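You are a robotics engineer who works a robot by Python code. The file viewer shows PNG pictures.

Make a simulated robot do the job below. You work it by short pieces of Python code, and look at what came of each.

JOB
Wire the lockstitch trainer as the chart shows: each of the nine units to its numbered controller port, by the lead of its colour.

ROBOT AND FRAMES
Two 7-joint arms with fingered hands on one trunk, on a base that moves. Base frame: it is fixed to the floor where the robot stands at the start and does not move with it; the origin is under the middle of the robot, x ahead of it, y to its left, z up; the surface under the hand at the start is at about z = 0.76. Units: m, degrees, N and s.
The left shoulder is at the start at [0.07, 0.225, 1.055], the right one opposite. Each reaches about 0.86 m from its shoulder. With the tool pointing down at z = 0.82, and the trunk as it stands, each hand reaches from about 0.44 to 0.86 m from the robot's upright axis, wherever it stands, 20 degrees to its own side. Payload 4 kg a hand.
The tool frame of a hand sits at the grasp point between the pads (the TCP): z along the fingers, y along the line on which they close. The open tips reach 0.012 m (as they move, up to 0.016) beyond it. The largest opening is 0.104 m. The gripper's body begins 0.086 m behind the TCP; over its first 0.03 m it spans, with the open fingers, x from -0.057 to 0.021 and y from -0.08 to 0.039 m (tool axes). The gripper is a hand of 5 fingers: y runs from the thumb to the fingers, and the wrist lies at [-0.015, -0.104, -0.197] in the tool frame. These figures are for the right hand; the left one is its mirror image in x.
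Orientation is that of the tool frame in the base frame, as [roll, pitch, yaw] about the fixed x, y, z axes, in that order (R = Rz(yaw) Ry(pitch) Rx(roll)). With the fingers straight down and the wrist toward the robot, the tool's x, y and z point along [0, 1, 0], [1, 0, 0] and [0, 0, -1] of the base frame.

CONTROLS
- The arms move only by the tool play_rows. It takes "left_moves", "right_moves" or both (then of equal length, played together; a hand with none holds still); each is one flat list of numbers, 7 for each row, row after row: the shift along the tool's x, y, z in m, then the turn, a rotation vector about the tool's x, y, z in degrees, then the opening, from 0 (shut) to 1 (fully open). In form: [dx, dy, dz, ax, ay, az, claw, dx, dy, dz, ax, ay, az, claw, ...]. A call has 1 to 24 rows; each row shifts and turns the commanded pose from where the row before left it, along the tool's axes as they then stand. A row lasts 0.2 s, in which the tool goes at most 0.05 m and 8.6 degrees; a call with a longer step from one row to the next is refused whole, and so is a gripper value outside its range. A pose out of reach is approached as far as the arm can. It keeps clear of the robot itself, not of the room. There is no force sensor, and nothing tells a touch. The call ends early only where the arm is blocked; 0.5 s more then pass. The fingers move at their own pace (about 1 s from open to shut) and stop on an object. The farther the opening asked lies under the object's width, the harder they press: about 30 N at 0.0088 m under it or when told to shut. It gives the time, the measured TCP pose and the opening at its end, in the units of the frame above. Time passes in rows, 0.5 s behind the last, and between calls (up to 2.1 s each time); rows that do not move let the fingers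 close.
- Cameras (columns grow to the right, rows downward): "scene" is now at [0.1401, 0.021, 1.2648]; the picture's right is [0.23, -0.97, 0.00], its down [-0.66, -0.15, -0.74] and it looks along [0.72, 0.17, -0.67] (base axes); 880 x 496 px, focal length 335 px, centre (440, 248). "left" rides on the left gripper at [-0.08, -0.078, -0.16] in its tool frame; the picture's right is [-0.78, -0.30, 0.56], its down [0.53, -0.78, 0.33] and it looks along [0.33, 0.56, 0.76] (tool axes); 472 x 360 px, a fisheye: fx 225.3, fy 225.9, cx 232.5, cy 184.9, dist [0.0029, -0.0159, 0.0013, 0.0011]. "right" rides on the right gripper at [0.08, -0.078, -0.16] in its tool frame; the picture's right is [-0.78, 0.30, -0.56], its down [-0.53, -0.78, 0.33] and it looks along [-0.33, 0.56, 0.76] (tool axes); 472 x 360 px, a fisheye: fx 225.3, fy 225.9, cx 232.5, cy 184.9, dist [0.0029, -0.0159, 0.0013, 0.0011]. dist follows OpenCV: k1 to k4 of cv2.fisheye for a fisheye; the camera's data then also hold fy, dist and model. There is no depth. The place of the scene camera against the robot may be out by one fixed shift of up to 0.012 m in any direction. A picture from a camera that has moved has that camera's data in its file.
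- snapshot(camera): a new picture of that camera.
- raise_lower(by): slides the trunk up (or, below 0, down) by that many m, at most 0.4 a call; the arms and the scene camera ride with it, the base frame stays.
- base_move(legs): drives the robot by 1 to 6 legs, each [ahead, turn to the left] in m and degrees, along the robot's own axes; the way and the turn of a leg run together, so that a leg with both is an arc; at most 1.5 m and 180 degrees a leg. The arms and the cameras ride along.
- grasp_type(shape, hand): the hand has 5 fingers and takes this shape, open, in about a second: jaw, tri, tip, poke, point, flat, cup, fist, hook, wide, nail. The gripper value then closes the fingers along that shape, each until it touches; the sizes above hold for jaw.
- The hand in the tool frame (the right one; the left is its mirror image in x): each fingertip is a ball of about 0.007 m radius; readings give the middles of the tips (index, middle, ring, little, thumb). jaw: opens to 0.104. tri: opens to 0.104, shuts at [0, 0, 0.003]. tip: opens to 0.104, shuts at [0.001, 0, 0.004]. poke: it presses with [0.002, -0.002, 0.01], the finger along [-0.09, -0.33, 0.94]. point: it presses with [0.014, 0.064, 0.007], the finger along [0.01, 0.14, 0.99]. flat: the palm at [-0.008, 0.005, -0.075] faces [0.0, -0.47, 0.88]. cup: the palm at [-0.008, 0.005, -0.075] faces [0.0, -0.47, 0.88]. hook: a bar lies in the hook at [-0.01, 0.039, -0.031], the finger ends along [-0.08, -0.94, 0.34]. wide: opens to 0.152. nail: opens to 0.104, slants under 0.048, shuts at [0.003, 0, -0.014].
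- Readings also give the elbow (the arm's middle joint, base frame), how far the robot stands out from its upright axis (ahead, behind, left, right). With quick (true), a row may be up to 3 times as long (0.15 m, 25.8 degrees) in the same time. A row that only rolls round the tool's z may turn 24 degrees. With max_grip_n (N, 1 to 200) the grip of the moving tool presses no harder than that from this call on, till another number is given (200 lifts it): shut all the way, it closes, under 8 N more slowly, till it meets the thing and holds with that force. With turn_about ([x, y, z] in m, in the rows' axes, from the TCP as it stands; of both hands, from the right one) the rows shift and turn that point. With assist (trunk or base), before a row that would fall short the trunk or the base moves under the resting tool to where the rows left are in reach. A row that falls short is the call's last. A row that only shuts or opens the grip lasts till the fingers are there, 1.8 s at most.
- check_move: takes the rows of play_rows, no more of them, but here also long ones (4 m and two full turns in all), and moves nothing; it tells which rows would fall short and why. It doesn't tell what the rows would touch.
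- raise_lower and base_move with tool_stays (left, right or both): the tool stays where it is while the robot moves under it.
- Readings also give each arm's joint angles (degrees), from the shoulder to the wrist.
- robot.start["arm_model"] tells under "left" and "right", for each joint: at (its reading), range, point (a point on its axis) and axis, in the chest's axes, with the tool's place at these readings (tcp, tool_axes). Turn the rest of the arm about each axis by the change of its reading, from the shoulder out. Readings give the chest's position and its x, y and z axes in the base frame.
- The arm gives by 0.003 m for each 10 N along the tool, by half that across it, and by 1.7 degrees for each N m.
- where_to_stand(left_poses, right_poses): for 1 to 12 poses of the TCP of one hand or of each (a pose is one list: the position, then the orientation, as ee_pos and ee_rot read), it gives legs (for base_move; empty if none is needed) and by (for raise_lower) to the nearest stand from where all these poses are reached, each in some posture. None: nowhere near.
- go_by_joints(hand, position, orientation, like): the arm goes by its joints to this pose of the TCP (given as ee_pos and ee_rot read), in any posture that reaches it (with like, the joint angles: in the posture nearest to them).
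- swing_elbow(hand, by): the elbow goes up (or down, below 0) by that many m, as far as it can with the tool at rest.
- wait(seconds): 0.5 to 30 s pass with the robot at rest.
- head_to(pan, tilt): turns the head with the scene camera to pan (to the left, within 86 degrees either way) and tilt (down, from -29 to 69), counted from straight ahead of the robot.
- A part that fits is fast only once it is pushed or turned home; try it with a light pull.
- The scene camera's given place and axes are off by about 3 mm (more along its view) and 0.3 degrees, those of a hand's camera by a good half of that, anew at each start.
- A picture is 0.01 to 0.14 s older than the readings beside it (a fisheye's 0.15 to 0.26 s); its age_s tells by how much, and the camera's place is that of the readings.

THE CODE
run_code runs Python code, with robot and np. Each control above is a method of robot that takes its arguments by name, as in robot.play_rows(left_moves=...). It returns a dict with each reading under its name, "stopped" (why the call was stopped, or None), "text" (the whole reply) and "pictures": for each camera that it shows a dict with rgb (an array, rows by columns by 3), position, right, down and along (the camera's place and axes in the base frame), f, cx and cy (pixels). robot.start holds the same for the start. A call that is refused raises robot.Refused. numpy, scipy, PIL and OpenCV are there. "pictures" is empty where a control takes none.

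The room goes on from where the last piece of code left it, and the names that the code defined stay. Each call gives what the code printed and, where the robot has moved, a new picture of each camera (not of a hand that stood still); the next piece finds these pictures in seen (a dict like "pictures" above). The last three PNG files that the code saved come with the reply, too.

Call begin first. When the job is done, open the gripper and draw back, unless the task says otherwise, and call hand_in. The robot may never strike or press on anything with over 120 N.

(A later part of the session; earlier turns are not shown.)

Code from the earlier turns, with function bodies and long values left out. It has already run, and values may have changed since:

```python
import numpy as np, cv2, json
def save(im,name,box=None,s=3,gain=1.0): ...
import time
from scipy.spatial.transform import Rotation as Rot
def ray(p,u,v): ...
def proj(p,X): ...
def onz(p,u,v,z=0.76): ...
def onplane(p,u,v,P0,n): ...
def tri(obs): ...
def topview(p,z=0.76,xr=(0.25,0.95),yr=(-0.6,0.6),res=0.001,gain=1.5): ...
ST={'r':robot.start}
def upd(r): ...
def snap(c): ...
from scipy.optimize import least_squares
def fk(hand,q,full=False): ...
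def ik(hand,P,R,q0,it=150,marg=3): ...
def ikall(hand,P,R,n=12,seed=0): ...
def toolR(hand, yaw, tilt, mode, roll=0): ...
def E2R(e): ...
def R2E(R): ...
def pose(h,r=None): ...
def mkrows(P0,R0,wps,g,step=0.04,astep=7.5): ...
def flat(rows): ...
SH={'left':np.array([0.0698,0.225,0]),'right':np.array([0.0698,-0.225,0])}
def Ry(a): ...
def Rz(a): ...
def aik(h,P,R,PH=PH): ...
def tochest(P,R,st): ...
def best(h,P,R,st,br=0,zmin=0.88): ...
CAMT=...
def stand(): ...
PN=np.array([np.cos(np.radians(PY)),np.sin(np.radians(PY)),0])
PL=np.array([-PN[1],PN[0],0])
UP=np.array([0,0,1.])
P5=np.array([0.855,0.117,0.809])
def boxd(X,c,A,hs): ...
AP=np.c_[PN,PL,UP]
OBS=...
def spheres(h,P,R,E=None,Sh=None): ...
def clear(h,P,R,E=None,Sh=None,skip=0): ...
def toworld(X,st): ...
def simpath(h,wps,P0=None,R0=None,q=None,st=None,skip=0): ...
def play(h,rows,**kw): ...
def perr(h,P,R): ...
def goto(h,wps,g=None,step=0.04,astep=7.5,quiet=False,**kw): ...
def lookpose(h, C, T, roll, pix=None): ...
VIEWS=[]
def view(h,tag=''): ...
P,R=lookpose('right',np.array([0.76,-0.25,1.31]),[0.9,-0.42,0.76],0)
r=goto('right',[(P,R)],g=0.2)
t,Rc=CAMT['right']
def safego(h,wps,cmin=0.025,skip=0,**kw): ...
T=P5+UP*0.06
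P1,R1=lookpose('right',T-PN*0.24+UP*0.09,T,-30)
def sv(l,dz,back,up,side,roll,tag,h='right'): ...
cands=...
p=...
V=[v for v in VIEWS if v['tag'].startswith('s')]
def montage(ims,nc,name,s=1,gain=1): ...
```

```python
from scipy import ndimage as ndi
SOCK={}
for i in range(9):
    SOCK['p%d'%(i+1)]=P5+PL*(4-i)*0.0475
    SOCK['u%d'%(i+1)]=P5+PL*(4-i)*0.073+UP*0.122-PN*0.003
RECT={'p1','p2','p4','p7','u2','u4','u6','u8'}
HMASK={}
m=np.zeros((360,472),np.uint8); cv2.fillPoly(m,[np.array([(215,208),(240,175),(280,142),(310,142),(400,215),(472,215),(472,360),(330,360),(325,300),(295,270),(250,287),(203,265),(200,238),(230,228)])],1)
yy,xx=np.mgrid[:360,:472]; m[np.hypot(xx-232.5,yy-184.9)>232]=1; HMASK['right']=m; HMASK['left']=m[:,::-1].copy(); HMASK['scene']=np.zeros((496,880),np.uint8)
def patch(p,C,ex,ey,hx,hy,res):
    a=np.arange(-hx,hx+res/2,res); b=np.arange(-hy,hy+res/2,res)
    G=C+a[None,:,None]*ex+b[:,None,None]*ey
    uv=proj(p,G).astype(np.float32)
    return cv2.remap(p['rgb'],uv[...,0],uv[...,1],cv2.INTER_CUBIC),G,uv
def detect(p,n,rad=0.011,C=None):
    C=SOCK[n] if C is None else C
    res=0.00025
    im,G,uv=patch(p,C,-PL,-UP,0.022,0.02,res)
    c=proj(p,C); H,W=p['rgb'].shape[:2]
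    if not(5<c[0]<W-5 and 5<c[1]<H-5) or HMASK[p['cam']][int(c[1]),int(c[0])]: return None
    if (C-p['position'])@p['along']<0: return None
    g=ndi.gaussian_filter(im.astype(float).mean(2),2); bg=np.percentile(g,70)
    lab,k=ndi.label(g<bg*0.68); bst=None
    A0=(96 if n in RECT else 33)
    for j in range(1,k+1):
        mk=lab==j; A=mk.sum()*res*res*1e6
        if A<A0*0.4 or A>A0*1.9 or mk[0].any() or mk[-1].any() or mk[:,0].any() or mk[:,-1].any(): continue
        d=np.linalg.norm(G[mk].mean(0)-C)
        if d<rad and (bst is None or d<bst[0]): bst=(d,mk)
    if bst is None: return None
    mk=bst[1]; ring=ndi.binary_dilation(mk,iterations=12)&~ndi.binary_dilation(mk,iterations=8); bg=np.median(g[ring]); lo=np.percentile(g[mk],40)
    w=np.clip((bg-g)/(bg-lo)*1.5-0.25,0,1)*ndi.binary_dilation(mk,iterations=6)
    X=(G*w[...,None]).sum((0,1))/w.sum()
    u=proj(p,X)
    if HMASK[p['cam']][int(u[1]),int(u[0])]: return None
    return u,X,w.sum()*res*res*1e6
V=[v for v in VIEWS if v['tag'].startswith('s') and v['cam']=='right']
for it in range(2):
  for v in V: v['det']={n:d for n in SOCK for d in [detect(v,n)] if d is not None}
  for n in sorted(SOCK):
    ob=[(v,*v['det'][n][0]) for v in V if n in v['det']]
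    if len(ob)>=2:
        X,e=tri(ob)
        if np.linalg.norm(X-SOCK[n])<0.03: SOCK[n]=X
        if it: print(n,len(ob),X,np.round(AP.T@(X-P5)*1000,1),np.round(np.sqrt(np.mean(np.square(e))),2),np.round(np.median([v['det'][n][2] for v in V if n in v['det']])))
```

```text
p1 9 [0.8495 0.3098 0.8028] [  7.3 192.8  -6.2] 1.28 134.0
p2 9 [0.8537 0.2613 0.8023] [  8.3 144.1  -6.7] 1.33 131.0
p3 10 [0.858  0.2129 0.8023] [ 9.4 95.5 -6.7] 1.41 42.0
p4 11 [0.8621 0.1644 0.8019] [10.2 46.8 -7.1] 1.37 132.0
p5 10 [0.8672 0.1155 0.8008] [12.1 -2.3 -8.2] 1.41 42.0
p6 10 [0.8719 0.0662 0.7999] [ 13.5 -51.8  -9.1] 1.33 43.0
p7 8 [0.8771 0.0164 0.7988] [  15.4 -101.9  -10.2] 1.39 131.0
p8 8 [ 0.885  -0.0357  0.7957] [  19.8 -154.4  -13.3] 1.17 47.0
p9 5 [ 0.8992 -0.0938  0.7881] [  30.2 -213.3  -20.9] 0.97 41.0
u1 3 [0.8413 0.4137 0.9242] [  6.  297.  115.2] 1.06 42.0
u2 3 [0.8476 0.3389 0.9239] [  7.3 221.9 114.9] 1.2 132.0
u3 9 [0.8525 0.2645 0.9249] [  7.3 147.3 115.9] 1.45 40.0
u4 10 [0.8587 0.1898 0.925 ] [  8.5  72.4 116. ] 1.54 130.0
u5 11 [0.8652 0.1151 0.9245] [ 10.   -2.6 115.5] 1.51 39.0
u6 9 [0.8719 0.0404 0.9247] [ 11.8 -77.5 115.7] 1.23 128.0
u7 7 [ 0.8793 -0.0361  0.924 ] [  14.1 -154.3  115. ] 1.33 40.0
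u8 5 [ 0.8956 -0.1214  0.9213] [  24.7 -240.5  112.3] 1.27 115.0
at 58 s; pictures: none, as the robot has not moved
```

```python
def camR(p): return np.c_[p['right'],p['down'],p['along']]
def withpose(p,C,Rc):
    q=dict(p); q.update(position=C,right=Rc[:,0],down=Rc[:,1],along=Rc[:,2]); return q
def orth(R): u,s,vt=np.linalg.svd(R); return u@vt
def rv(x): return Rot.from_rotvec(x).as_matrix()
def model(s):
    yaw,px,py,pz,dp,ux,uy,uz,du=s
    n=np.array([np.cos(yaw),np.sin(yaw),0]); l=np.array([-n[1],n[0],0]); C=np.array([px,py,pz]); S={}
    for i in range(9):
        S['p%d'%(i+1)]=C+l*(4-i)*dp; S['u%d'%(i+1)]=C+n*ux+l*(uy+(4-i)*du)+UP*uz
    return S
NOMT={'right':np.array([0.08,-0.078,-0.16]),'left':np.array([-0.08,-0.078,-0.16])}
def base_pose(v,src):
    if src=='cam': return np.array(v['position']),orth(camR(v))
    P,R=v['ee']; return P+R@NOMT[v['cam']],R@orth(CAMT[v['cam']][1])
def ba(V,src,sp=0.001,sr=0.003,s0=None):
    s0=np.array([np.radians(4.5),0.866,0.115,0.802,0.048,0,0,0.122,0.074]) if s0 is None else s0
    def unpack(x): return x[:9],x[9:15],x[15:].reshape(-1,6)
    def f(x):
        s,he,d=unpack(x); S=model(s); out=[]
        for v,dd in zip(V,d):
            C,Rc=base_pose(v,src); q=withpose(v,C+Rc@he[:3]+dd[:3],rv(dd[3:])@Rc@rv(he[3:]))
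            ns=list(v['det']); out.append(((proj(q,np.array([S[n] for n in ns]))-np.array([v['det'][n][0] for n in ns]))/0.15).ravel())
        out.append((d/np.r_[[sp]*3,[sr]*3]).ravel()); out.append(he/np.r_[[0.003]*3,[0.006]*3])
        return np.concatenate(out)
    o=least_squares(f,np.r_[s0,np.zeros(6+6*len(V))],loss='soft_l1',f_scale=2,x_scale=0.001)
    s,he,d=unpack(o.x); n=sum(len(v['det']) for v in V)*2
    cov=np.linalg.inv(o.jac.T@o.jac)
    print(src,'pix rms',np.sqrt(np.mean(o.fun[:n]**2))*0.15,'med',np.median(np.abs(o.fun[:n]))*0.15); print(' struct',np.degrees(s[0]),s[1:]*1000,'+-',np.sqrt(np.diag(cov))[1:9]*1000); print(' he',he[:3]*1000,np.degrees(he[3:]),'+-',np.sqrt(np.diag(cov))[9:15]*1000); print(' view rms',d[:,:3].std(0)*1000,np.degrees(d[:,3:].std(0)))
    return s,he,d
s,he,d=ba(V,'cam'); SOCK=model(s)
for v,dd in zip(V,d):
    C,Rc=base_pose(v,'cam'); q=withpose(v,C+Rc@he[:3]+dd[:3],rv(dd[3:])@Rc@rv(he[3:]))
    v['det']={n:e for n in SOCK for e in [detect(q,n,0.004)] if e is not None}
s,he,d=ba(V,'cam'); print(np.c_[d[:,:3]*1000,np.degrees(d[:,3:])].round(2))
s2,he2,d2=ba(V,'ee'); print(np.c_[d2[:,:3]*1000,np.degrees(d2[:,3:])].round(2))
```

```text
cam pix rms 0.03400677408746406 med 0.024678182487029687
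 struct 4.5200559564220475 [862.7502 113.2019 805.3366  48.0019  -0.4274  -0.0869 120.1463  73.9315] +- [1.7938 0.6102 1.5463 0.3283 0.3118 0.0682 0.8494 0.4873]
 he [1.8878 0.5384 2.6535] [ 0.0473  0.2177 -0.0937] +- [0.7195 0.5124 1.1772 1.5373 1.4129 1.356 ]
 view rms [0.5647 0.5578 0.4999] [0.0732 0.0485 0.0618]
cam pix rms 0.03607761297226893 med 0.024701132584908695
 struct 4.530952551974395 [862.7748 113.1777 805.3046  48.0193  -0.4369  -0.0666 120.1821  73.9464] +- [1.7844 0.6099 1.5385 0.3262 0.303  0.065  0.8428 0.4854]
 he [1.9316 0.5643 2.6113] [ 0.0519  0.2134 -0.0999] +- [0.7179 0.5059 1.1682 1.5141 1.3922 1.3516]
 view rms [0.5815 0.5629 0.4977] [0.0736 0.0477 0.0662]
[[ 0.65 -0.08 -0.83 -0.06  0.01  0.03]
 [-0.98 -0.5   0.2  -0.03  0.02 -0.01]
 [ 0.77 -0.3  -0.06 -0.13 -0.02  0.03]
 [ 0.4  -1.09  0.93  0.15  0.02  0.1 ]
 [ 0.44 -0.   -0.58 -0.02  0.12 -0.01]
 [-0.23  0.35 -0.63 -0.02  0.04 -0.04]
 [-0.21 -0.13 -0.04 -0.07 -0.02 -0.06]
 [-0.69  0.17 -0.06  0.08 -0.06 -0.01]
 [ 0.57  0.46  0.38  0.03 -0.07 -0.03]
 [-0.7  -0.07  0.44  0.06  0.01 -0.13]
 [-0.08  1.25  0.24 -0.03 -0.02  0.11]]
ee pix rms 0.03585539618397767 med 0.021177952011967704
 struct 4.516504340529763 [864.2227 113.0803 804.0162  48.2693  -0.5483  -0.055  120.8238  74.3147] +- [1.767  0.6073 1.5037 0.3161 0.306  0.0655 0.8189 0.4688]
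 he [ 1.7646 -0.004   3.0203] [0.1104 0.2027 0.0083] +- [0.7008 0.5029 1.1325 1.5004 1.3983 1.3351]
 view rms [0.4227 0.3743 0.5349] [0.0558 0.0465 0.0692]
[[ 0.32  0.22 -0.79 -0.05 -0.    0.03]
 [-0.56 -0.36 -0.74 -0.01  0.04 -0.01]
 [-0.49  0.62  0.84 -0.07 -0.01  0.03]
 [-0.32  0.26  0.54  0.   -0.01  0.1 ]
 [-0.2  -0.74  0.39  0.03  0.03 -0.12]
 [-0.3  -0.08  0.12  0.04  0.01  0.02]
 [ 0.84 -0.2   0.27  0.01 -0.08 -0.08]
 [-0.12 -0.3  -0.31  0.13 -0.08  0.04]
 [ 0.38  0.22  0.11  0.05 -0.03 -0.11]
 [ 0.45  0.42 -0.75  0.    0.08  0.07]
 [ 0.06 -0.08  0.25 -0.08 -0.04  0.03]]
at 58 s; pictures: none, as the robot has not moved
```

```python
def mean_pose(v):
    C1,R1=base_pose(v,'cam'); C2,R2=base_pose(v,'ee')
    return (C1+C2)/2,orth(R1+R2)
_bp=base_pose
def base_pose(v,src):
    if src=='avg':
        C1,R1=_bp(v,'cam'); C2,R2=_bp(v,'ee'); return (C1+C2)/2,orth(R1+R2)
    return _bp(v,src)
def ba2(V,src,sp=0.0004,sr=0.0012):
    def full(s): return np.r_[s[:4],0.048,s[4],0,s[5],0.074]
    def f(x):
        s,he,d=x[:6],x[6:12],x[12:].reshape(-1,6); S=model(full(s)); out=[]
        for v,dd in zip(V,d):
            C,Rc=base_pose(v,src); q=withpose(v,C+Rc@he[:3]+dd[:3],rv(dd[3:])@Rc@rv(he[3:]))
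            ns=list(v['det']); out.append(((proj(q,np.array([S[n] for n in ns]))-np.array([v['det'][n][0] for n in ns]))/0.05).ravel())
        out.append((d/np.r_[[sp]*3,[sr]*3]).ravel()); out.append(he/np.r_[[0.003]*3,[0.006]*3])
        return np.concatenate(out)
    o=least_squares(f,np.r_[np.radians(4.5),0.863,0.113,0.805,0,0.12,np.zeros(6+6*len(V))],loss='soft_l1',f_scale=2,x_scale=0.001)
    s,he,d=o.x[:6],o.x[6:12],o.x[12:].reshape(-1,6); sd=np.sqrt(np.diag(np.linalg.inv(o.jac.T@o.jac)))
    print(src,np.degrees(s[0]),s[1:]*1000,sd[1:6]*1000,'\n he',he[:3]*1000,np.degrees(he[3:]),sd[6:9]*1000,d[:,:3].std(0)*1000)
    return full(s),he,d
ba2(V,'cam',0.0006); ba2(V,'ee',0.0006); s,he,d=ba2(V,'avg')
HE={'right':he,'left':np.zeros(6),'scene':np.zeros(6)}
for v,dd in zip(V,d):
    C,Rc=base_pose(v,'avg'); v['ref']=withpose(v,C+Rc@he[:3]+dd[:3],rv(dd[3:])@Rc@rv(he[3:]))
SOCK=model(s); PY=np.degrees(s[0]); PN=np.array([np.cos(s[0]),np.sin(s[0]),0]); PL=np.array([-PN[1],PN[0],0]); AP=np.c_[PN,PL,UP]; P5=s[1:4].copy()
def crop(p,X,half=22,s=7):
    u=proj(p,X); M=np.array([[s,0,-(u[0]-half)*s],[0,s,-(u[1]-half)*s]])
    return cv2.warpAffine(p['rgb'],M,(2*half*s,2*half*s),flags=cv2.INTER_CUBIC)
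montage([crop(V[i]['ref'],np.array(X),28,5) for X,ii in (([0.735,0.05,0.767],(0,1,2,6,10)),([0.80,0.24,0.767],(0,1,3,8,10))) for i in ii],5,'a.png',1,1.3)
montage([patch(V[i]['ref'],SOCK[n],-PL,-UP,0.015,0.015,0.000125)[0] for i in (0,3) for n in ('p2','p3','p4','u3','u4','u5')],6,'b.png',1,1.5)
```

```text
cam 4.528033377360089 [862.5977 113.1284 805.3874  -0.2382 120.0877] [0.656  0.343  0.559  0.0766 0.0222] 
 he [1.818  0.6035 2.478 ] [ 0.0501  0.2513 -0.105 ] [0.4501 0.3122 0.7012] [0.5831 0.6237 0.5259]
ee 4.504989410440807 [862.91   113.0017 805.047   -0.2712 120.0894] [0.6182 0.3475 0.5325 0.0781 0.0222] 
 he [ 1.7756 -0.0019  3.1093] [0.1024 0.2379 0.0047] [0.4281 0.3163 0.6607] [0.4438 0.4125 0.6003]
avg 4.515081679880203 [862.8259 112.994  805.2446  -0.2674 120.0889] [0.4568 0.2552 0.3911 0.0752 0.0221] 
 he [1.8486 0.2608 2.8796] [ 0.0779  0.2481 -0.0438] [0.3042 0.2138 0.4789] [0.3734 0.3216 0.3894]
at 58 s; pictures: a.png, b.png
```

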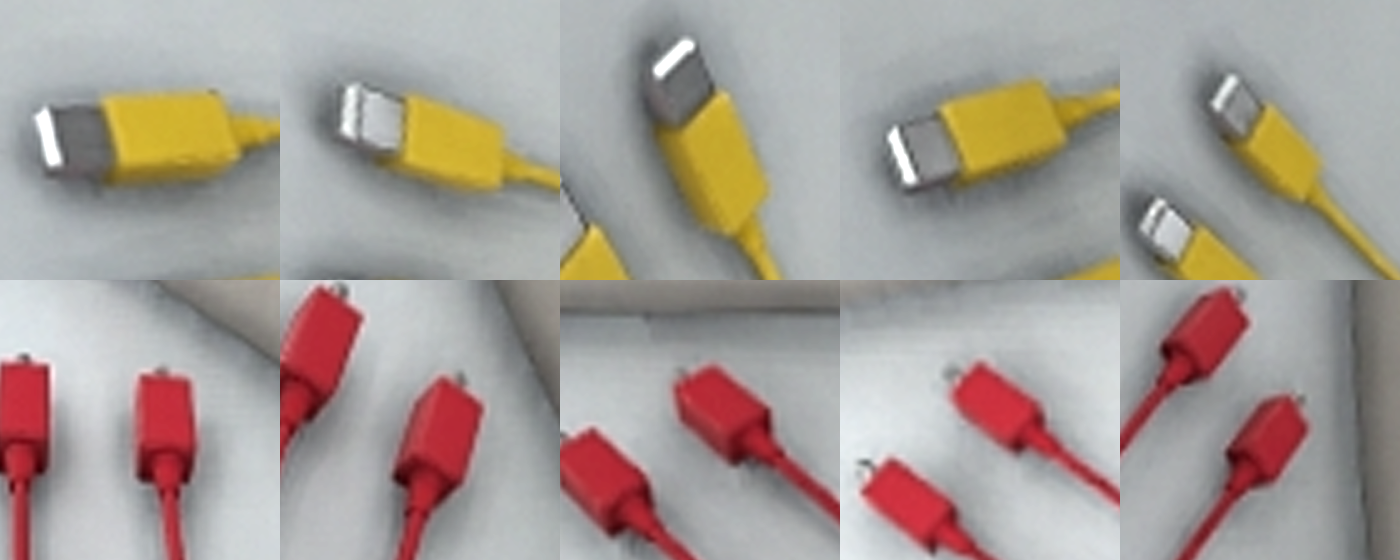

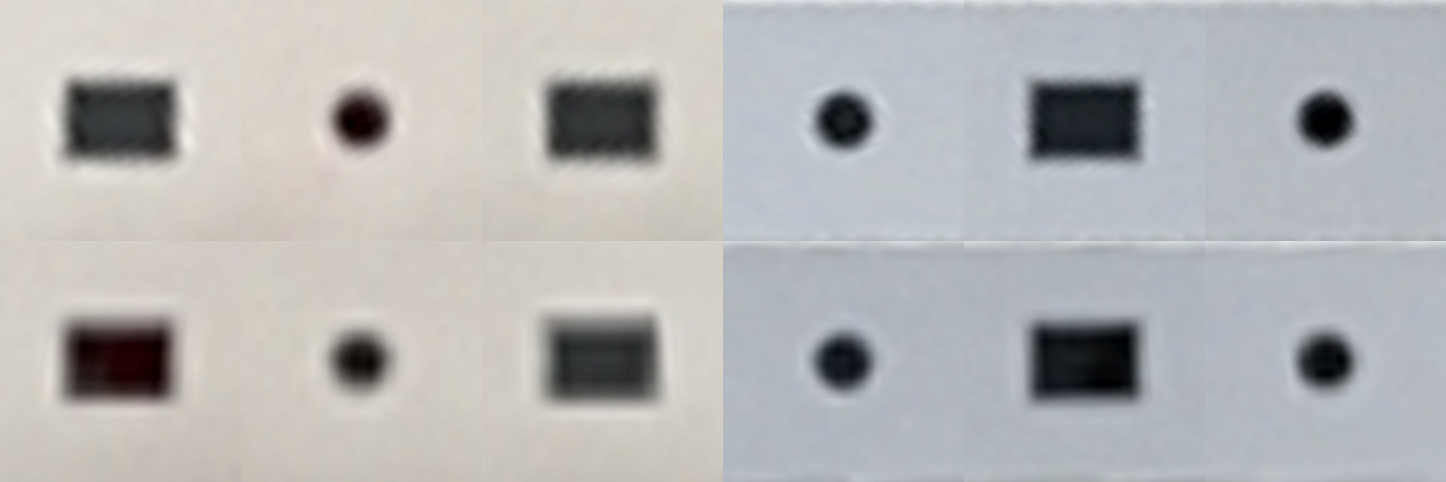

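```python
def box_edges(x0,x1,w,h):
    c=np.array([[x,y,z] for x in (x0,x1) for y in (-w/2,w/2) for z in (-h/2,h/2)]); E=[]
    for i in range(8):
        for ax,b in enumerate((4,2,1)):
            if not i&b:
                ns=[]
                for a2 in range(3):
                    if a2!=ax:
                        n=np.zeros(3); n[a2]=1 if i&(4,2,1)[a2] else -1; ns.append(n)
                E.append((c[i],c[i|b],ns))
    return E
def hitbox(o,X,x0,x1,w,h):
    d=X-o; lo=np.array([x0,-w/2,-h/2])+1e-4; hi=np.array([x1,w/2,h/2])-1e-4
    with np.errstate(all='ignore'):
        t1=(lo-o)/d; t2=(hi-o)/d
    tn=np.minimum(t1,t2).max(-1); tf=np.maximum(t1,t2).min(-1)
    return (tn<tf)&(tn<1)
def hitsph(o,X,c,r):
    d=X-o; L=np.linalg.norm(d,axis=-1); d=d/L[:,None]; t=np.clip(d@(c-o),0,L)
    return np.linalg.norm(o+d*t[:,None]-c,axis=-1)<r
def plug_pts(kind,D,o,ds=0.0012):
    """edge samples in the plug frame (origin: middle of the body's front face, x to the nose); o = camera there. Returns points, tangents, edge ids, visibility"""
    L,W,H,NL,NW,NH=D; P=[];T=[];I=[];Vs=[]
    def add(a,b,n,eid,vis):
        t=np.linspace(0.12,0.88,n)[:,None]; P.append(a+(b-a)*t); T.append(np.tile((b-a)/np.linalg.norm(b-a),(n,1))); I.append(np.full(n,eid)); Vs.append(np.full(n,vis))
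    for k,(a,b,ns) in enumerate(box_edges(-L,0,W,H)):
        f=[(o-a)@n>0 for n in ns]; add(a,b,14 if abs(a[0]-b[0])>0 else 9,k,any(f))
    if kind=='rect':
        for k,(a,b,ns) in enumerate(box_edges(0,NL,NW,NH)):
            f=[(o-a)@n>0 for n in ns]; add(a,b,7,20+k,any(f) and not(a[0]==0 and b[0]==0))
    else:
        s=np.cross([1,0,0],o); s=s/np.linalg.norm(s)
        for k,sg in enumerate((1,-1)): add(s*sg*NW/2,s*sg*NW/2+[NL,0,0],7,20+k,True)
    s=np.cross([1,0,0],o); s=s/np.linalg.norm(s)
    P=np.vstack(P);T=np.vstack(T);I=np.concatenate(I);Vs=np.concatenate(Vs)
    Vs&=~hitbox(o,P,-L,0,W,H)
    Vs&=~hitbox(o,P,0,NL,NW,NH if kind=='rect' else NW)|(I>=20)
    Vs&=~hitbox(o,P,-L-0.012,-L,0.008,0.008)
    return P,T,I,Vs
def samp(im,uv):
    return np.stack([ndi.map_coordinates(im[...,c],[uv[...,1],uv[...,0]],order=3,prefilter=False,mode='nearest') for c in range(3)],-1)
def prep(p):
    if 'spl' not in p: p['spl']=np.stack([ndi.spline_filter(ndi.gaussian_filter(p['rgb'][...,c].astype(float),0.5)) for c in range(3)],-1)
    return p['spl']
def measure(p,kind,D,F,R,rng=2.0,occ=None):
    o=R.T@(p['position']-F); P,T,I,Vs=plug_pts(kind,D,o); X=F+P@R.T
    if occ is not None:
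        for c,r in occ: Vs&=~hitsph(p['position'],X,c,r)
    u=proj(p,X); t=proj(p,X+T@R.T*1e-4)-u; t/=np.linalg.norm(t,axis=1)[:,None]; n=np.c_[-t[:,1],t[:,0]]
    if occ is None: Vs&=HMASK[p['cam']][np.clip(u[:,1],0,p['rgb'].shape[0]-1).astype(int),np.clip(u[:,0],0,p['rgb'].shape[1]-1).astype(int)]==0
    ss=np.arange(-rng-0.2,rng+0.21,0.1); S=samp(prep(p),u[:,None]+n[:,None]*ss[None,:,None])
    g=np.linalg.norm(S[:,2:]-S[:,:-2],axis=-1)/0.2; s1=ss[1:-1]
    pk=np.zeros_like(g,bool); pk[:,1:-1]=(g[:,1:-1]>=g[:,2:])&(g[:,1:-1]>g[:,:-2])
    sc=g*pk*np.exp(-0.5*(s1/(rng*0.7))**2); j=sc.argmax(1); gm=g[np.arange(len(j)),j]*pk[np.arange(len(j)),j]
    w=np.clip(gm/35,0,1)*(gm>5)*Vs
    return u+n*s1[j][:,None],n,w
def plugR(yaw,pitch=0,roll=0): return Rot.from_euler('ZYX',[yaw,pitch,roll],degrees=True).as_matrix()
def fit_edges(views,kind,par,x0,prior=None,rngs=(3,2,1.5,1,1),occ=None):
    """par(x, i)->(D,F,R)"""
    x=np.array(x0,float)
    for rg in rngs:
        ms=[measure(p,kind,*par(x,i),rg,occ[i] if occ else None) for i,p in enumerate(views)]
        def f(x):
            out=[]
            for i,(p,(u,n,w)) in enumerate(zip(views,ms)):
                D,F,R=par(x,i); P=plug_pts(kind,D,R.T@(p['position']-F))[0]
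                out.append(((proj(p,F+P@R.T)-u)*n).sum(1)*w/0.3)
            if prior is not None: out.append(prior(x))
            return np.concatenate(out)
        o=least_squares(f,x,loss='soft_l1' if rg>1.6 else 'cauchy',f_scale=1.0,diff_step=None,max_nfev=15); x=o.x
    W=np.concatenate([m[2] for m in ms]); res=o.fun[:len(W)][W>0]*0.3/W[W>0]
    try: sd=np.sqrt(np.diag(np.linalg.inv(o.jac.T@o.jac)))
    except: sd=x*np.nan
    return x,sd,(round(float(np.median(np.abs(res))),2),round(float(W.sum())))
def overlay(p,kind,D,F,R,half=26,s=6,gain=1.3,extra=None):
    C=F-R[:,0]*0.006; im=np.clip(crop(p,C,half,s)*gain,0,255).astype(np.uint8); u0=proj(p,C)-half
    P,T,I,Vs=plug_pts(kind,D,R.T@(p['position']-F))
    for u in (proj(p,F+P[Vs]@R.T)-u0)*s: cv2.circle(im,(int(round(u[0])),int(round(u[1]))),1,(0,255,255),-1)
    if extra is not None:
        for u in (proj(p,extra)-u0)*s: cv2.circle(im,(int(round(u[0])),int(round(u[1]))),1,(255,0,255),-1)
    return im
def colcent(p,X,col,half=14):
    u=proj(p,X).astype(int); im=p['rgb'][u[1]-half:u[1]+half,u[0]-half:u[0]+half].astype(float)
    mk=ndi.binary_opening(col(im),iterations=2); yy,xx=np.nonzero(mk); return xx.mean()+u[0]-half,yy.mean()+u[1]-half
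vs=[V[i]['ref'] for i in (0,1,2,5,6,7,10)]
X,e=tri([(p,*colcent(p,np.array([0.735,0.05,0.767]),lambda im:im[...,0]-im[...,2]>60)) for p in vs]); print(X,e)
par=lambda x,i:(x[4:10]/1000,x[:3]/1000,plugR(x[3]))
a=plugR(122)[:,0]; x0=np.r_[(X+a*0.012)*1000,122,25,16,12,13,11.7,8]
x,sd,q=fit_edges(vs,'rect',par,x0); print(x,sd,q); xr=x
ims=[overlay(p,'rect',*par(x,0),24,5) for p in vs[:6]]
vs2=[V[i]['ref'] for i in (0,1,3,7,8,9,10)]
X,e=tri([(p,*colcent(p,np.array([0.803,0.24,0.768]),lambda im:im[...,0]-im[...,2]>60,13)) for p in vs2]); print(X,e)
a=plugR(30)[:,0]; x0=np.r_[(X+a*0.014)*1000,30,25,16,16,9,5.5,5.5]
x,sd,q=fit_edges(vs2,'round',par,x0,prior=lambda x:x[7:]-x0[7:]); print(x,sd,q); xb=x
ims+=[overlay(p,'round',*par(x,0),24,5) for p in vs2[:6]]
montage(ims,6,'a.png')
```

```text
[0.7371 0.0466 0.7709] [[2.1, -0.4], [0.6, -0.1], [0.3, 0.2], [-0.6, 0.9], [0.8, 0.3], [-0.4, 0.3], [-1.0, -1.2]]
[732.481   55.552  769.9842 122.3961  24.4076  14.5504   1.2236  14.1458  10.6092   4.4061] [0.1227 0.1016 0.2083 0.1368 0.1616 0.0678 0.3012 0.1208 0.0952 0.2284] (0.24, 746)
[0.803  0.2342 0.7687] [[-0.3, -0.5], [-0.2, 0.8], [0.3, 0.0], [-0.1, 0.0], [-0.1, -0.2], [-0.1, 0.0], [-0.0, -0.2]]
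[812.3943 243.33   766.5785  44.9771  25.3218  14.4968  10.9088   9.0018   4.3013   5.5   ] [0.1494 0.093  0.1625 0.2012 0.1462 0.0737 0.2106 1.     0.2421 1.    ] (0.18, 593)
at 58 s; pictures: a.png
```

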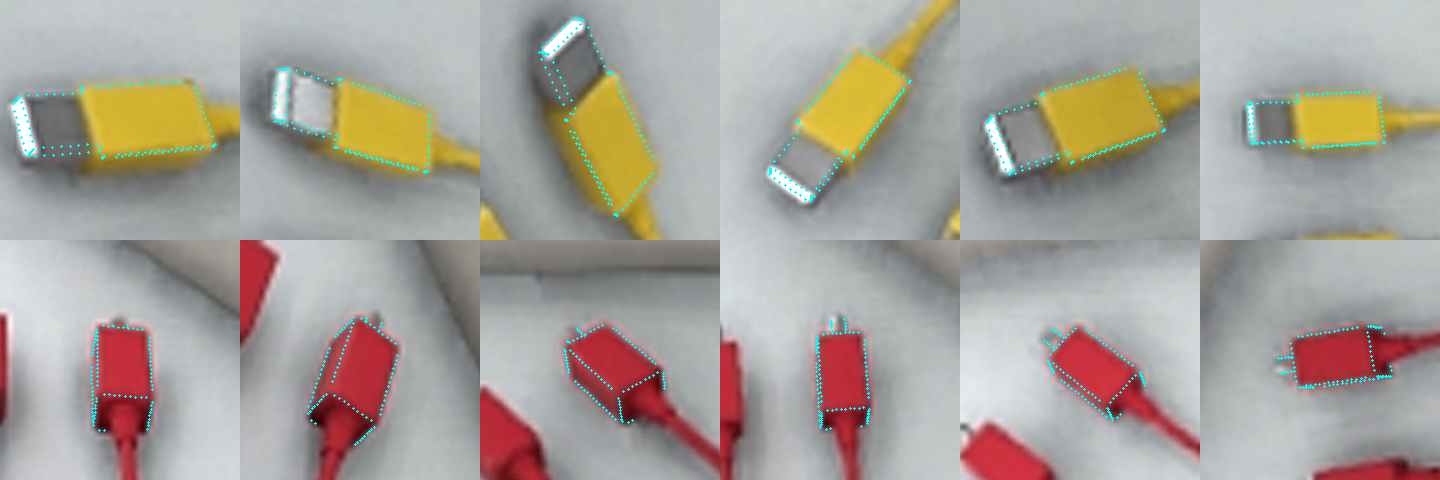

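```python
from scipy.spatial import ConvexHull
from functools import lru_cache
def hull(Vx):
    h=ConvexHull(Vx); eq=np.round(h.equations[:,:3],3); un,inv=np.unique(eq,axis=0,return_inverse=True); inv=inv.ravel(); faces=[]
    for k,n in enumerate(un):
        idx=np.unique(h.simplices[inv==k]); c=Vx[idx].mean(0); e1=Vx[idx[0]]-c; e2=np.cross(n,e1)
        faces.append((idx[np.argsort(np.arctan2((Vx[idx]-c)@e2,(Vx[idx]-c)@e1))],n))
    return Vx,faces
@lru_cache(64)
def plugmesh(kind,D):
    L,W,H,NL,NW,NH,ch,tl,tw,br,bl=[d/1000 for d in D]
    B=[]
    for sx in (-1,1):
        for sy in (-1,1):
            for sz in (-1,1):
                for k in range(3):
                    hs=np.array([L/2,W/2,H/2])-ch; hs[k]+=ch; B.append(hs*[sx,sy,sz]-[L/2,0,0])
    a=np.arange(12)*np.pi/6; ring=lambda x,r:np.c_[np.full(12,x),r*np.cos(a),r*np.sin(a)]
    rect=lambda x,w,h:np.array([[x,sy*w/2,sz*h/2] for sy in(-1,1) for sz in (-1,1)])
    N=np.vstack([rect(0,NW,NH),rect(NL-tl,NW,NH),rect(NL,NW-2*tw,NH-2*tw)]) if kind=='rect' else np.vstack([ring(0,NW/2),ring(NL-tl,NW/2),ring(NL,NW/2-tw)])
    return hull(np.vstack([ring(-L,br),ring(-L-bl,0.002)])),hull(np.array(B)),hull(N)
SS=8
def render(p,kind,D,F,R,u0,sz):
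    parts=plugmesh(kind,tuple(np.round(D,4))); o=R.T@(p['position']-F); L=D[0]/1000
    order=(2,1,0) if o[0]<-L else ((0,1,2) if o[0]>0 else (0,2,1))
    lab=np.zeros((sz*SS,sz*SS),np.uint8); lut=[np.zeros(13,np.float32)]
    for k in order:
        Vx,faces=parts[k]; u=np.round((((proj(p,F+Vx@R.T)-u0)+0.5)*SS-0.5)*16).astype(np.int32)
        for idx,n in faces:
            if (o-Vx[idx[0]])@n<=0: continue
            b=np.zeros(13,np.float32)
            if k==0: b[0]=1;b[1]=n[2]
            elif k==1: b[2]=1;b[3:6]=n;b[6]=max(n[2],0)**4
            else: b[7]=1;b[8:11]=n;b[11]=max(n[2],0)**4;b[12]=(0.15<n[0]<0.95)*max(n[2],0)
            lut.append(b); cv2.fillConvexPoly(lab,u[idx],len(lut)-1,cv2.LINE_8,4)
    lut=np.array(lut); blk=(np.arange(sz*SS)//SS); ii=(blk[:,None]*sz+blk[None,:])*len(lut)+lab
    cov=np.bincount(ii.ravel(),minlength=sz*sz*len(lut)).reshape(sz,sz,-1).astype(np.float32)/SS**2
    return cov@lut
BLUR={'right':(0.55,1.0),'left':(1.2,1.5),'scene':(0.5,1.0)}
def setup(p,kind,D,F,R,occ=None,marg=4):
    c=proj(p,F-R[:,0]*0.008); dist=np.linalg.norm(F-p['position']); sz=int(2*(0.03/dist*p['f']*1.1+6)); u0=np.round(c-sz/2).astype(int)
    pad=cv2.copyMakeBorder(p['rgb'],100,100,100,100,cv2.BORDER_REPLICATE); im=pad[u0[1]+100:u0[1]+100+sz,u0[0]+100:u0[0]+100+sz]
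    Y=cv2.cvtColor(im.astype(np.float32)/255,cv2.COLOR_RGB2YCrCb)*255
    B=render(p,kind,D,F,R,u0,sz); m=ndi.distance_transform_edt(~(B[...,2]+B[...,7]>0.5))<=marg
    mb=B[...,0]>0.5; yy,xx=np.mgrid[:sz,:sz]
    e=proj(p,F-R[:,0]*(D[0]+D[10]*0.8)/1000)-u0; dv=proj(p,F)-u0-e; m&=((xx-e[0])*dv[0]+(yy-e[1])*dv[1])>0
    if occ is None: m&=cv2.copyMakeBorder(HMASK[p['cam']],100,100,100,100,cv2.BORDER_CONSTANT,value=1)[u0[1]+100:u0[1]+100+sz,u0[0]+100:u0[0]+100+sz]==0
    else: m&=~occ[u0[1]:u0[1]+sz,u0[0]:u0[0]+sz]
    return dict(u0=u0,sz=sz,Y=Y,m=m,xx=xx/sz-.5,yy=yy/sz-.5,w=np.ones((3,m.sum())))
WCH=np.array([0.35,1,1])
def photo(p,S,kind,D,F,R,ret=False,shadow=True):
    B=render(p,kind,D,F,R,S['u0'],S['sz']); bg=1-B[...,0]-B[...,2]-B[...,7]
    if 'sh' not in S:
        Bs=render(p,kind,D,F-UP*D[2]/2500,R,S['u0'],S['sz']); fg=Bs[...,0]+Bs[...,2]+Bs[...,7]
        S['sh']=[cv2.GaussianBlur(fg,(0,0),s) for s in (2,5)]
    A=np.dstack([B]+[bg*b for b in [1,S['xx'],S['yy']]+S['sh']]).astype(np.float32); out=[]; rec=[]
    A0,A1=[cv2.GaussianBlur(A,(0,0),s)[S['m']].astype(float) for s in BLUR[p['cam']]]
    for c in range(3):
        Ac=A0 if c==0 else A1; y=S['Y'][...,c][S['m']]; w=S['w'][c]; Aw=Ac*w[:,None]
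        co=np.linalg.solve(Aw.T@Aw+1e-3*np.eye(Aw.shape[1]),Aw.T@(y*w)); out.append((Ac@co-y)*WCH[c]); rec.append(Ac@co)
    if ret: return np.array(out),np.array(rec)
    return (np.array(out)*S['w']).ravel()
def pfit(views,kind,par,x0,steps,prior=None,occ=None,outer=3,inner=4,sig=6.0):
    x=np.array(x0,float); steps=np.array(steps,float)
    for ou in range(outer):
        Ss=[setup(p,kind,*par(x,i),occ[i] if occ else None,5 if ou==0 else 3.5) for i,p in enumerate(views)]
        def f(x):
            o=[photo(p,S,kind,*par(x,i))/sig for i,(p,S) in enumerate(zip(views,Ss))]
            if prior is not None: o.append(prior(x))
            return np.concatenate(o)
        for it in range(inner):
            if ou>0:
                for i,(p,S) in enumerate(zip(views,Ss)):
                    r=photo(p,S,kind,*par(x,i),ret=True)[0]; S['w']=np.tile(1/np.sqrt(1+(r**2).sum(0)/10**2),(3,1))
            r0=f(x); J=np.array([(f(x+steps*e)-f(x-steps*e))/(2*steps@e) for e in np.eye(len(x))]).T
            H=J.T@J+np.diag(1e-3/steps**2); dx=-np.linalg.solve(H,J.T@r0); bs=(r0@r0,0)
            for al in (2,1,0.4):
                r1=f(x+al*dx)
                if r1@r1<bs[0]: bs=(r1@r1,al)
            x=x+bs[1]*dx
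            if np.abs(bs[1]*dx/steps).max()<0.15: break
    return x,np.sqrt(np.diag(np.linalg.inv(H))),round(float(np.sqrt(np.mean(r0**2))*sig),2),Ss
def showfit(p,S,kind,D,F,R,out=240):
    r,rec=photo(p,S,kind,D,F,R,ret=True); Y=S['Y'].copy(); Y[...,0]*=0.6; Y[S['m']]=rec.T
    f=lambda Y:cv2.resize(np.clip(cv2.cvtColor((Y/255).astype(np.float32),cv2.COLOR_YCrCb2RGB)*255*1.3,0,255).astype(np.uint8),(out,out),interpolation=cv2.INTER_CUBIC)
    return np.vstack([f(S['Y']),f(Y)])
t0=time.time()
parR=lambda x,i:(np.r_[x[4:10],1.0,x[10:12],3.5,10],x[:3]/1000,plugR(x[3]))
xr,sd,q,Ss=pfit(vs,'rect',parR,[731,55,766,122.4,25,15.5,11,14.5,11.7,8,2.5,1.2],[.15]*3+[.4]+[.2]*8); print(xr,sd,q,time.time()-t0)
montage([showfit(p,S,'rect',*parR(xr,0)) for p,S in list(zip(vs,Ss))[:6]],6,'a.png')
parB=lambda x,i:(np.r_[x[4:9],x[8],1.0,1.5,0.8,x[9],10],x[:3]/1000,plugR(x[3]))
xb,sd,q,Ss=pfit(vs2,'round',parB,[812.4,243.3,766.6,45,25.5,15,12.5,9.5,5.5,3.5],[.15]*3+[.4]+[.2]*6); print(xb,sd,q,time.time()-t0)
montage([showfit(p,S,'round',*parB(xb,0)) for p,S in list(zip(vs2,Ss))[:6]],6,'b.png')
```

```text
[731.1035  57.2297 767.5465 121.1982  26.0874  14.9574  10.929   12.6657  11.6144   5.1555   1.484    1.2627] [0.071  0.0624 0.1244 0.0947 0.0948 0.0886 0.1723 0.0993 0.104  0.2306 0.0929 0.1207] 1.35 5.00958776473999
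[812.3266 243.6835 766.6813  46.0597  26.1902  14.3298  12.1227   9.0826   4.7282   4.1367] [0.1088 0.0626 0.119  0.1409 0.1152 0.0879 0.1548 0.6927 0.7327 0.1237] 1.19 7.293972969055176
at 58 s; pictures: a.png, b.png
```

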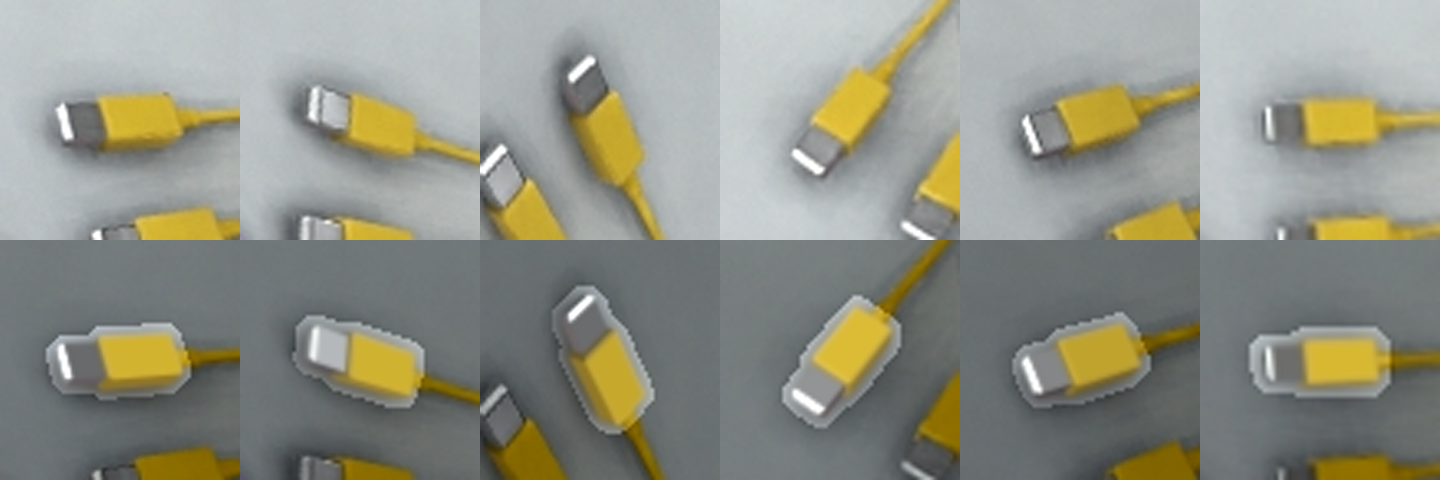

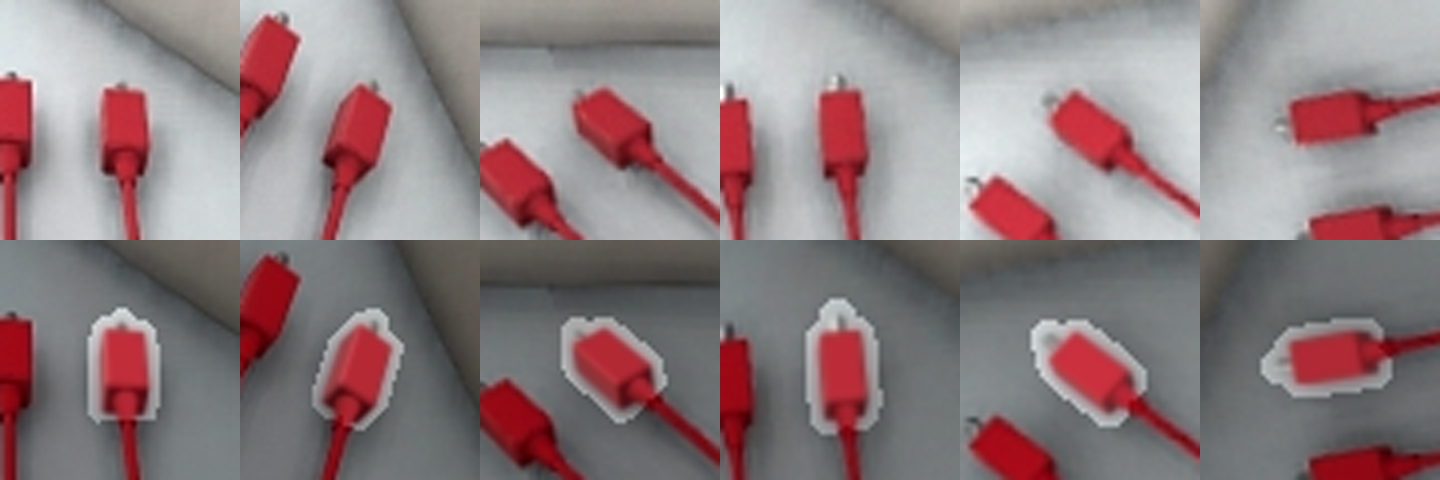

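```python
DIM={'rect':np.array([26.1,14.8,12.6,13.0,11.7,7.6,1.0,1.5,1.0,4.0,10]),'round':np.array([26.1,14.5,12.6,9.3,5.3,5.3,1.0,1.5,0.8,4.0,10])}
ZP=0.7665
OBS.update({'table':(P5+UP*(0.70-P5[2])-PN*0.01,AP,np.array([0.44,1.5,0.06])),
     'ctl':(P5+PN*0.03+UP*0.0,AP,np.array([0.03,0.235,0.052])),
     'units':(P5+PN*0.025+UP*0.175,AP,np.array([0.028,0.335,0.08])),
     'lamp':(P5+PL*0.30+UP*0.21-PN*0.005,AP,np.array([0.025,0.025,0.03])),
     'board':(P5+PN*0.055+UP*0.14,AP,np.array([0.012,0.365,0.19]))})
PL0=dict(black=(0.77,0.54,17),white=(0.79,0.43,25),red=(0.79,0.25,46),yellow=(0.72,0.04,122),purple=(0.62,-0.028,-100),orange=(0.52,0.058,85),grey=(0.525,0.195,-90),blue=(0.445,0.28,-165))
def best2(h,P,R,st,br=0):
    o=aik(h,*tochest(P,R,st))
    if o is None: return -99,None,(9,)
    Q,M,El,W=o; M=np.minimum(M[:,br],Q[:,br,3]-20)
    for i in np.argsort(-M)[:30]:
        c=clear(h,P,R,toworld(El[i],st),toworld(SH[h],st),9)
        if c[0]>0.012: return round(M[i]),np.round(Q[i,br]).astype(int).tolist(),c
    return -50,None,c
for st in [(0.14,0,0,1.235),(0.2,0.15,10,1.30),(0.2,0.3,20,1.30),(0.15,0.4,20,1.30)]:
    print('stand',st)
    for n,(x,y,yaw) in PL0.items(): print('  ',n,*best2('right',np.array([x,y,0.77]),toolR('right',yaw,35,1),st)[:2])
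    for n in ('p1','p5','p9','u1','u5','u9'): print('  ',n,*best2('right',SOCK[n]-PN*0.018,toolR('right',PY,35,1),st),best2('right',SOCK[n]-PN*0.12+UP*0.02,toolR('right',PY,35,1),st)[0])
```

```text
stand (0.14, 0, 0, 1.235)
   black -99 None
   white -99 None
   red -99 None
   yellow -50 None
   purple -99 None
   orange 35 [-3, 15, -49, 109, -11, -49, 74]
   grey -99 None
   blue -99 None
   p1 -99 None (9,) -99
   p5 -99 None (9,) -8
   p9 5 [50, -17, -27, 25, -40, -71, 140] (0.02, 'chart', 16) 20
   u1 -99 None (9,) -99
   u5 -99 None (9,) 2
   u9 23 [70, 17, -84, 64, 24, -89, 149] (0.013, 'chart', 15) -50
stand (0.2, 0.15, 10, 1.3)
   black -99 None
   white -99 None
   red 27 [37, 4, -76, 60, -14, -66, 144]
   yellow -50 None
   purple 25 [63, 16, -122, 52, 110, -90, -113]
   orange 32 [-32, 35, -27, 112, -18, -23, 88]
   grey 9 [46, -14, -91, 33, 78, -105, -103]
   blue 34 [40, 11, -89, 71, 99, -56, -41]
   p1 -99 None (9,) 0
   p5 22 [34, -1, -45, 52, -26, -86, 150] (0.022, 'units', 13) 20
   p9 38 [20, 15, -24, 71, -27, -75, 133] (0.022, 'chart', 16) 34
   u1 -99 None (9,) -99
   u5 17 [30, -5, -30, 75, -39, -98, 129] (0.045, 'units', 10) 17
   u9 26 [39, 51, -57, 90, 11, -84, 146] (0.014, 'chart', 15) -50
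stand (0.2, 0.3, 20, 1.3)
   black -99 None
   white 18 [31, -5, -53, 51, -28, -81, 152]
   red 46 [6, 25, -35, 88, -24, -58, 126]
   yellow -50 None
   purple 30 [58, 49, -114, 68, 99, -85, -119]
   orange 21 [-44, -2, 36, 106, 78, -46, -31]
   grey 29 [59, 24, -118, 80, 101, -83, -91]
   blue 49 [16, 41, -62, 95, 89, -63, -46]
   p1 -50 None (-0.005, 'lamp', 13) 18
   p5 36 [9, 13, -10, 81, -34, -78, 131] (0.022, 'units', 13) 32
   p9 50 [2, 27, 7, 78, -19, -61, 120] (0.022, 'units', 13) 44
   u1 10 [35, -13, -30, 64, -43, -104, 139] (0.018, 'lamp', 10) 17
   u5 27 [11, 4, 3, 100, -40, -88, 107] (0.045, 'units', 10) 22
   u9 42 [-8, 61, 0, 87, 12, -65, 130] (0.014, 'chart', 15) -50
stand (0.15, 0.4, 20, 1.3)
   black 5 [44, -13, -65, 25, -12, -77, 164]
   white 30 [25, 7, -41, 62, -29, -74, 142]
   red 54 [3, 31, -21, 83, -15, -45, 115]
   yellow -99 None
   purple 26 [53, 49, -108, 46, 96, -88, -140]
   orange 31 [-35, 9, 46, 91, 84, -57, -34]
   grey 29 [59, 37, -116, 80, 96, -86, -103]
   blue 54 [25, 55, -73, 90, 109, -60, -64]
   p1 -50 None (-0.005, 'lamp', 13) 26
   p5 44 [12, 21, -2, 72, -26, -67, 125] (0.022, 'units', 13) 41
   p9 35 [17, 23, 31, 55, -24, -42, 96] (0.022, 'units', 13) 54
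   u1 17 [30, -6, -17, 73, -46, -96, 127] (0.018, 'lamp', 10) 18
   u5 35 [14, 14, 12, 92, -29, -80, 103] (0.045, 'units', 10) 29
   u9 38 [66, 22, 106, 58, -45, -29, 13] (0.021, 'chart', 12) -50
at 58 s; pictures: none, as the robot has not moved
```

```python
Rdown=toolR('right',60,15,1)
r=safego('right',[(pose('right')[0]-PN*0.1+UP*0.08,pose('right')[1]),(np.array([0.58,0.0,1.12]),Rdown)])
upd(robot.raise_lower(by=0.065))
upd(robot.head_to(pan=75,tilt=40))
print(ST['r']['text'])
```

```text
SKIP {'ok': np.False_, 'margin': -3, 'jump': 25, 'clear': (0.123, 'units', 0), 'q': array([ 102.,   18.,  -86.,  123.,   67., -106.,  135.])}
clock: 60.8
left_ee_pos: [0.4975, 0.5528, 1.3161]
left_ee_rot: [-179.9, 0.0, 89.8]
left_grip_width: 0.1037
left_shape: jaw
left_fingertips: [[-0.006, 0.0586, 0.0031], [0.0107, 0.0594, 0.0037], [0.0282, 0.0604, -0.0004], [0.0427, 0.0571, -0.0189], [-0.0006, -0.0591, 0.0019]]
left_joint angles: [69.7, 107.1, -36.1, 99.5, 103.8, -85.5, -0.8]
left_elbow: [0.134, 0.5424, 1.3449]
right_ee_pos: [0.7405, 0.1329, 1.0285]
right_ee_rot: [160.6, 40.5, 127.8]
right_grip_width: 0.0227
right_shape: tip
right_fingertips: [[0.0001, 0.0168, 0.0037], [-0.0076, -0.0038, -0.0463], [-0.0247, -0.0068, -0.0545], [-0.0363, -0.0075, -0.0619], [0.0007, -0.018, 0.003]]
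right_joint angles: [73.2, 0.0, -96.8, 85.6, 7.3, -71.5, 44.4]
right_elbow: [0.5215, -0.2065, 1.2003]
trunk travel left (down, up): [-0.793, 0.147]
robot x, y, heading: [0.139, -0.0011, -0.0]
stands out: [0.623, 0.27, 0.621, 0.308]
chest position: [0.1386, -0.0001, 1.2992]
chest axes: [[1.0, -0.0016, -0.0002], [0.0016, 1.0, -0.0003], [0.0002, 0.0003, 1.0]]
head pan, tilt: [75.0, 39.9]
at 61 s; pictures: scene, right, left
```

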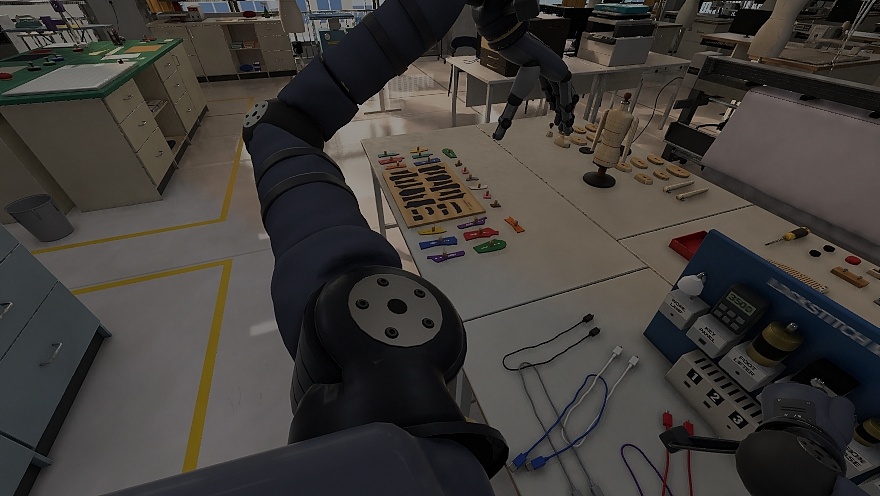

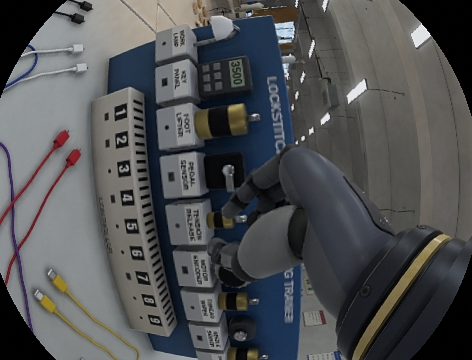

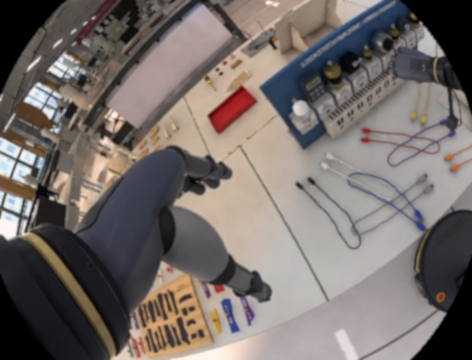

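```python
view('right','s14')
upd(robot.head_to(pan=-10,tilt=55))
wps=[(pose('right')[0]-PN*0.1+UP*0.04,pose('right')[1]),(np.array([0.60,-0.10,1.14]),toolR('right',35,65,1))]
print(simpath('right',wps))
r=safego('right',wps)
if r is not None:
    r=upd(robot.base_move(legs=[[0,80],[0.305,0],[0,-60]])); print(r['text'])
```

```text
{'ok': np.False_, 'margin': -2, 'jump': 7, 'clear': (0.112, 'chart', 0), 'q': array([  43.,   38.,  -71.,  146.,  -16., -106.,  147.])}
SKIP {'ok': np.False_, 'margin': -2, 'jump': 7, 'clear': (0.112, 'chart', 0), 'q': array([  43.,   38.,  -71.,  146.,  -16., -106.,  147.])}
at 63 s; pictures: scene
```

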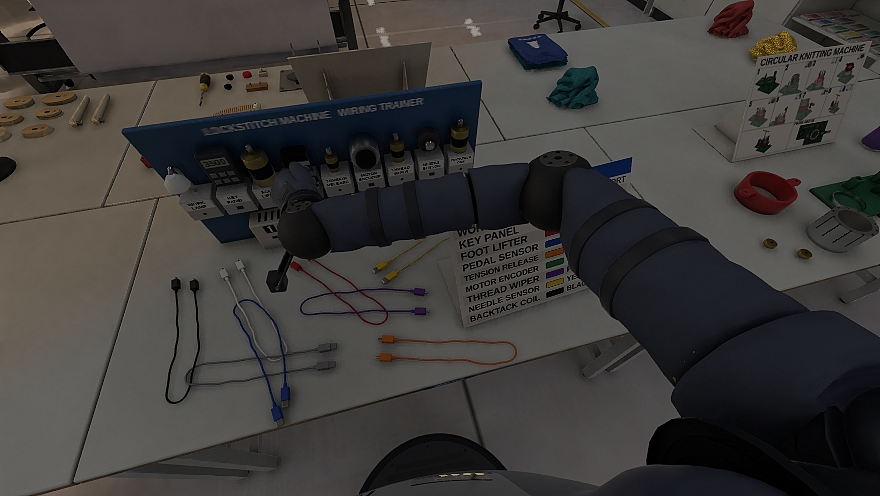

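```python
wps=[(pose('right')[0]-PN*0.06+UP*0.03,pose('right')[1]),(np.array([0.67,-0.05,1.12]),toolR('right',25,55,1))]
print(simpath('right',wps))
r=safego('right',wps)
if r is not None:
    r=upd(robot.base_move(legs=[[0,80],[0.305,0],[0,-60]])); upd(robot.head_to(pan=-25,tilt=55)); print(r['text'])
```

```text
{'ok': np.True_, 'margin': 16, 'jump': 7, 'clear': (0.082, 'chart', 7), 'q': array([ 21.,  -3., -41., 123., -40., -99., 106.])}
right err mm [-1.1 -1.8  0.2] deg [0.3 0.1 0.1] q [37, 12, -56, 124, -24, -112, 126] w 0.0227
clock: 75.4
left_ee_pos: [0.3687, 0.9459, 1.3166]
left_ee_rot: [-180.0, 0.0, 108.2]
left_grip_width: 0.1037
left_shape: jaw
left_fingertips: [[-0.006, 0.0586, 0.0031], [0.0107, 0.0594, 0.0037], [0.0282, 0.0604, -0.0004], [0.0427, 0.0571, -0.0189], [-0.0006, -0.0591, 0.0019]]
left_joint angles: [69.5, 107.1, -35.9, 99.4, 103.8, -85.6, -0.8]
left_elbow: [0.0273, 0.8238, 1.3446]
right_ee_pos: [0.7211, 0.4263, 1.1192]
right_ee_rot: [180.0, -55.2, 42.8]
right_grip_width: 0.0227
right_shape: tip
right_fingertips: [[0.0001, 0.0168, 0.0037], [-0.0076, -0.0038, -0.0463], [-0.0247, -0.0068, -0.0545], [-0.0363, -0.0075, -0.0619], [0.0007, -0.018, 0.003]]
right_joint angles: [36.9, 12.0, -55.8, 124.0, -24.3, -112.1, 125.8]
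right_elbow: [0.5487, 0.1319, 1.0443]
trunk travel left (down, up): [-0.793, 0.147]
robot x, y, heading: [0.2007, 0.3062, 18.3]
stands out: [0.552, 0.27, 0.621, 0.353]
chest position: [0.2015, 0.3096, 1.2973]
chest axes: [[0.9505, 0.3107, 0.0001], [-0.3107, 0.9505, -0.0006], [-0.0002, 0.0005, 1.0]]
head pan, tilt: [-9.9, 55.0]
at 77 s; pictures: scene, right, left
```

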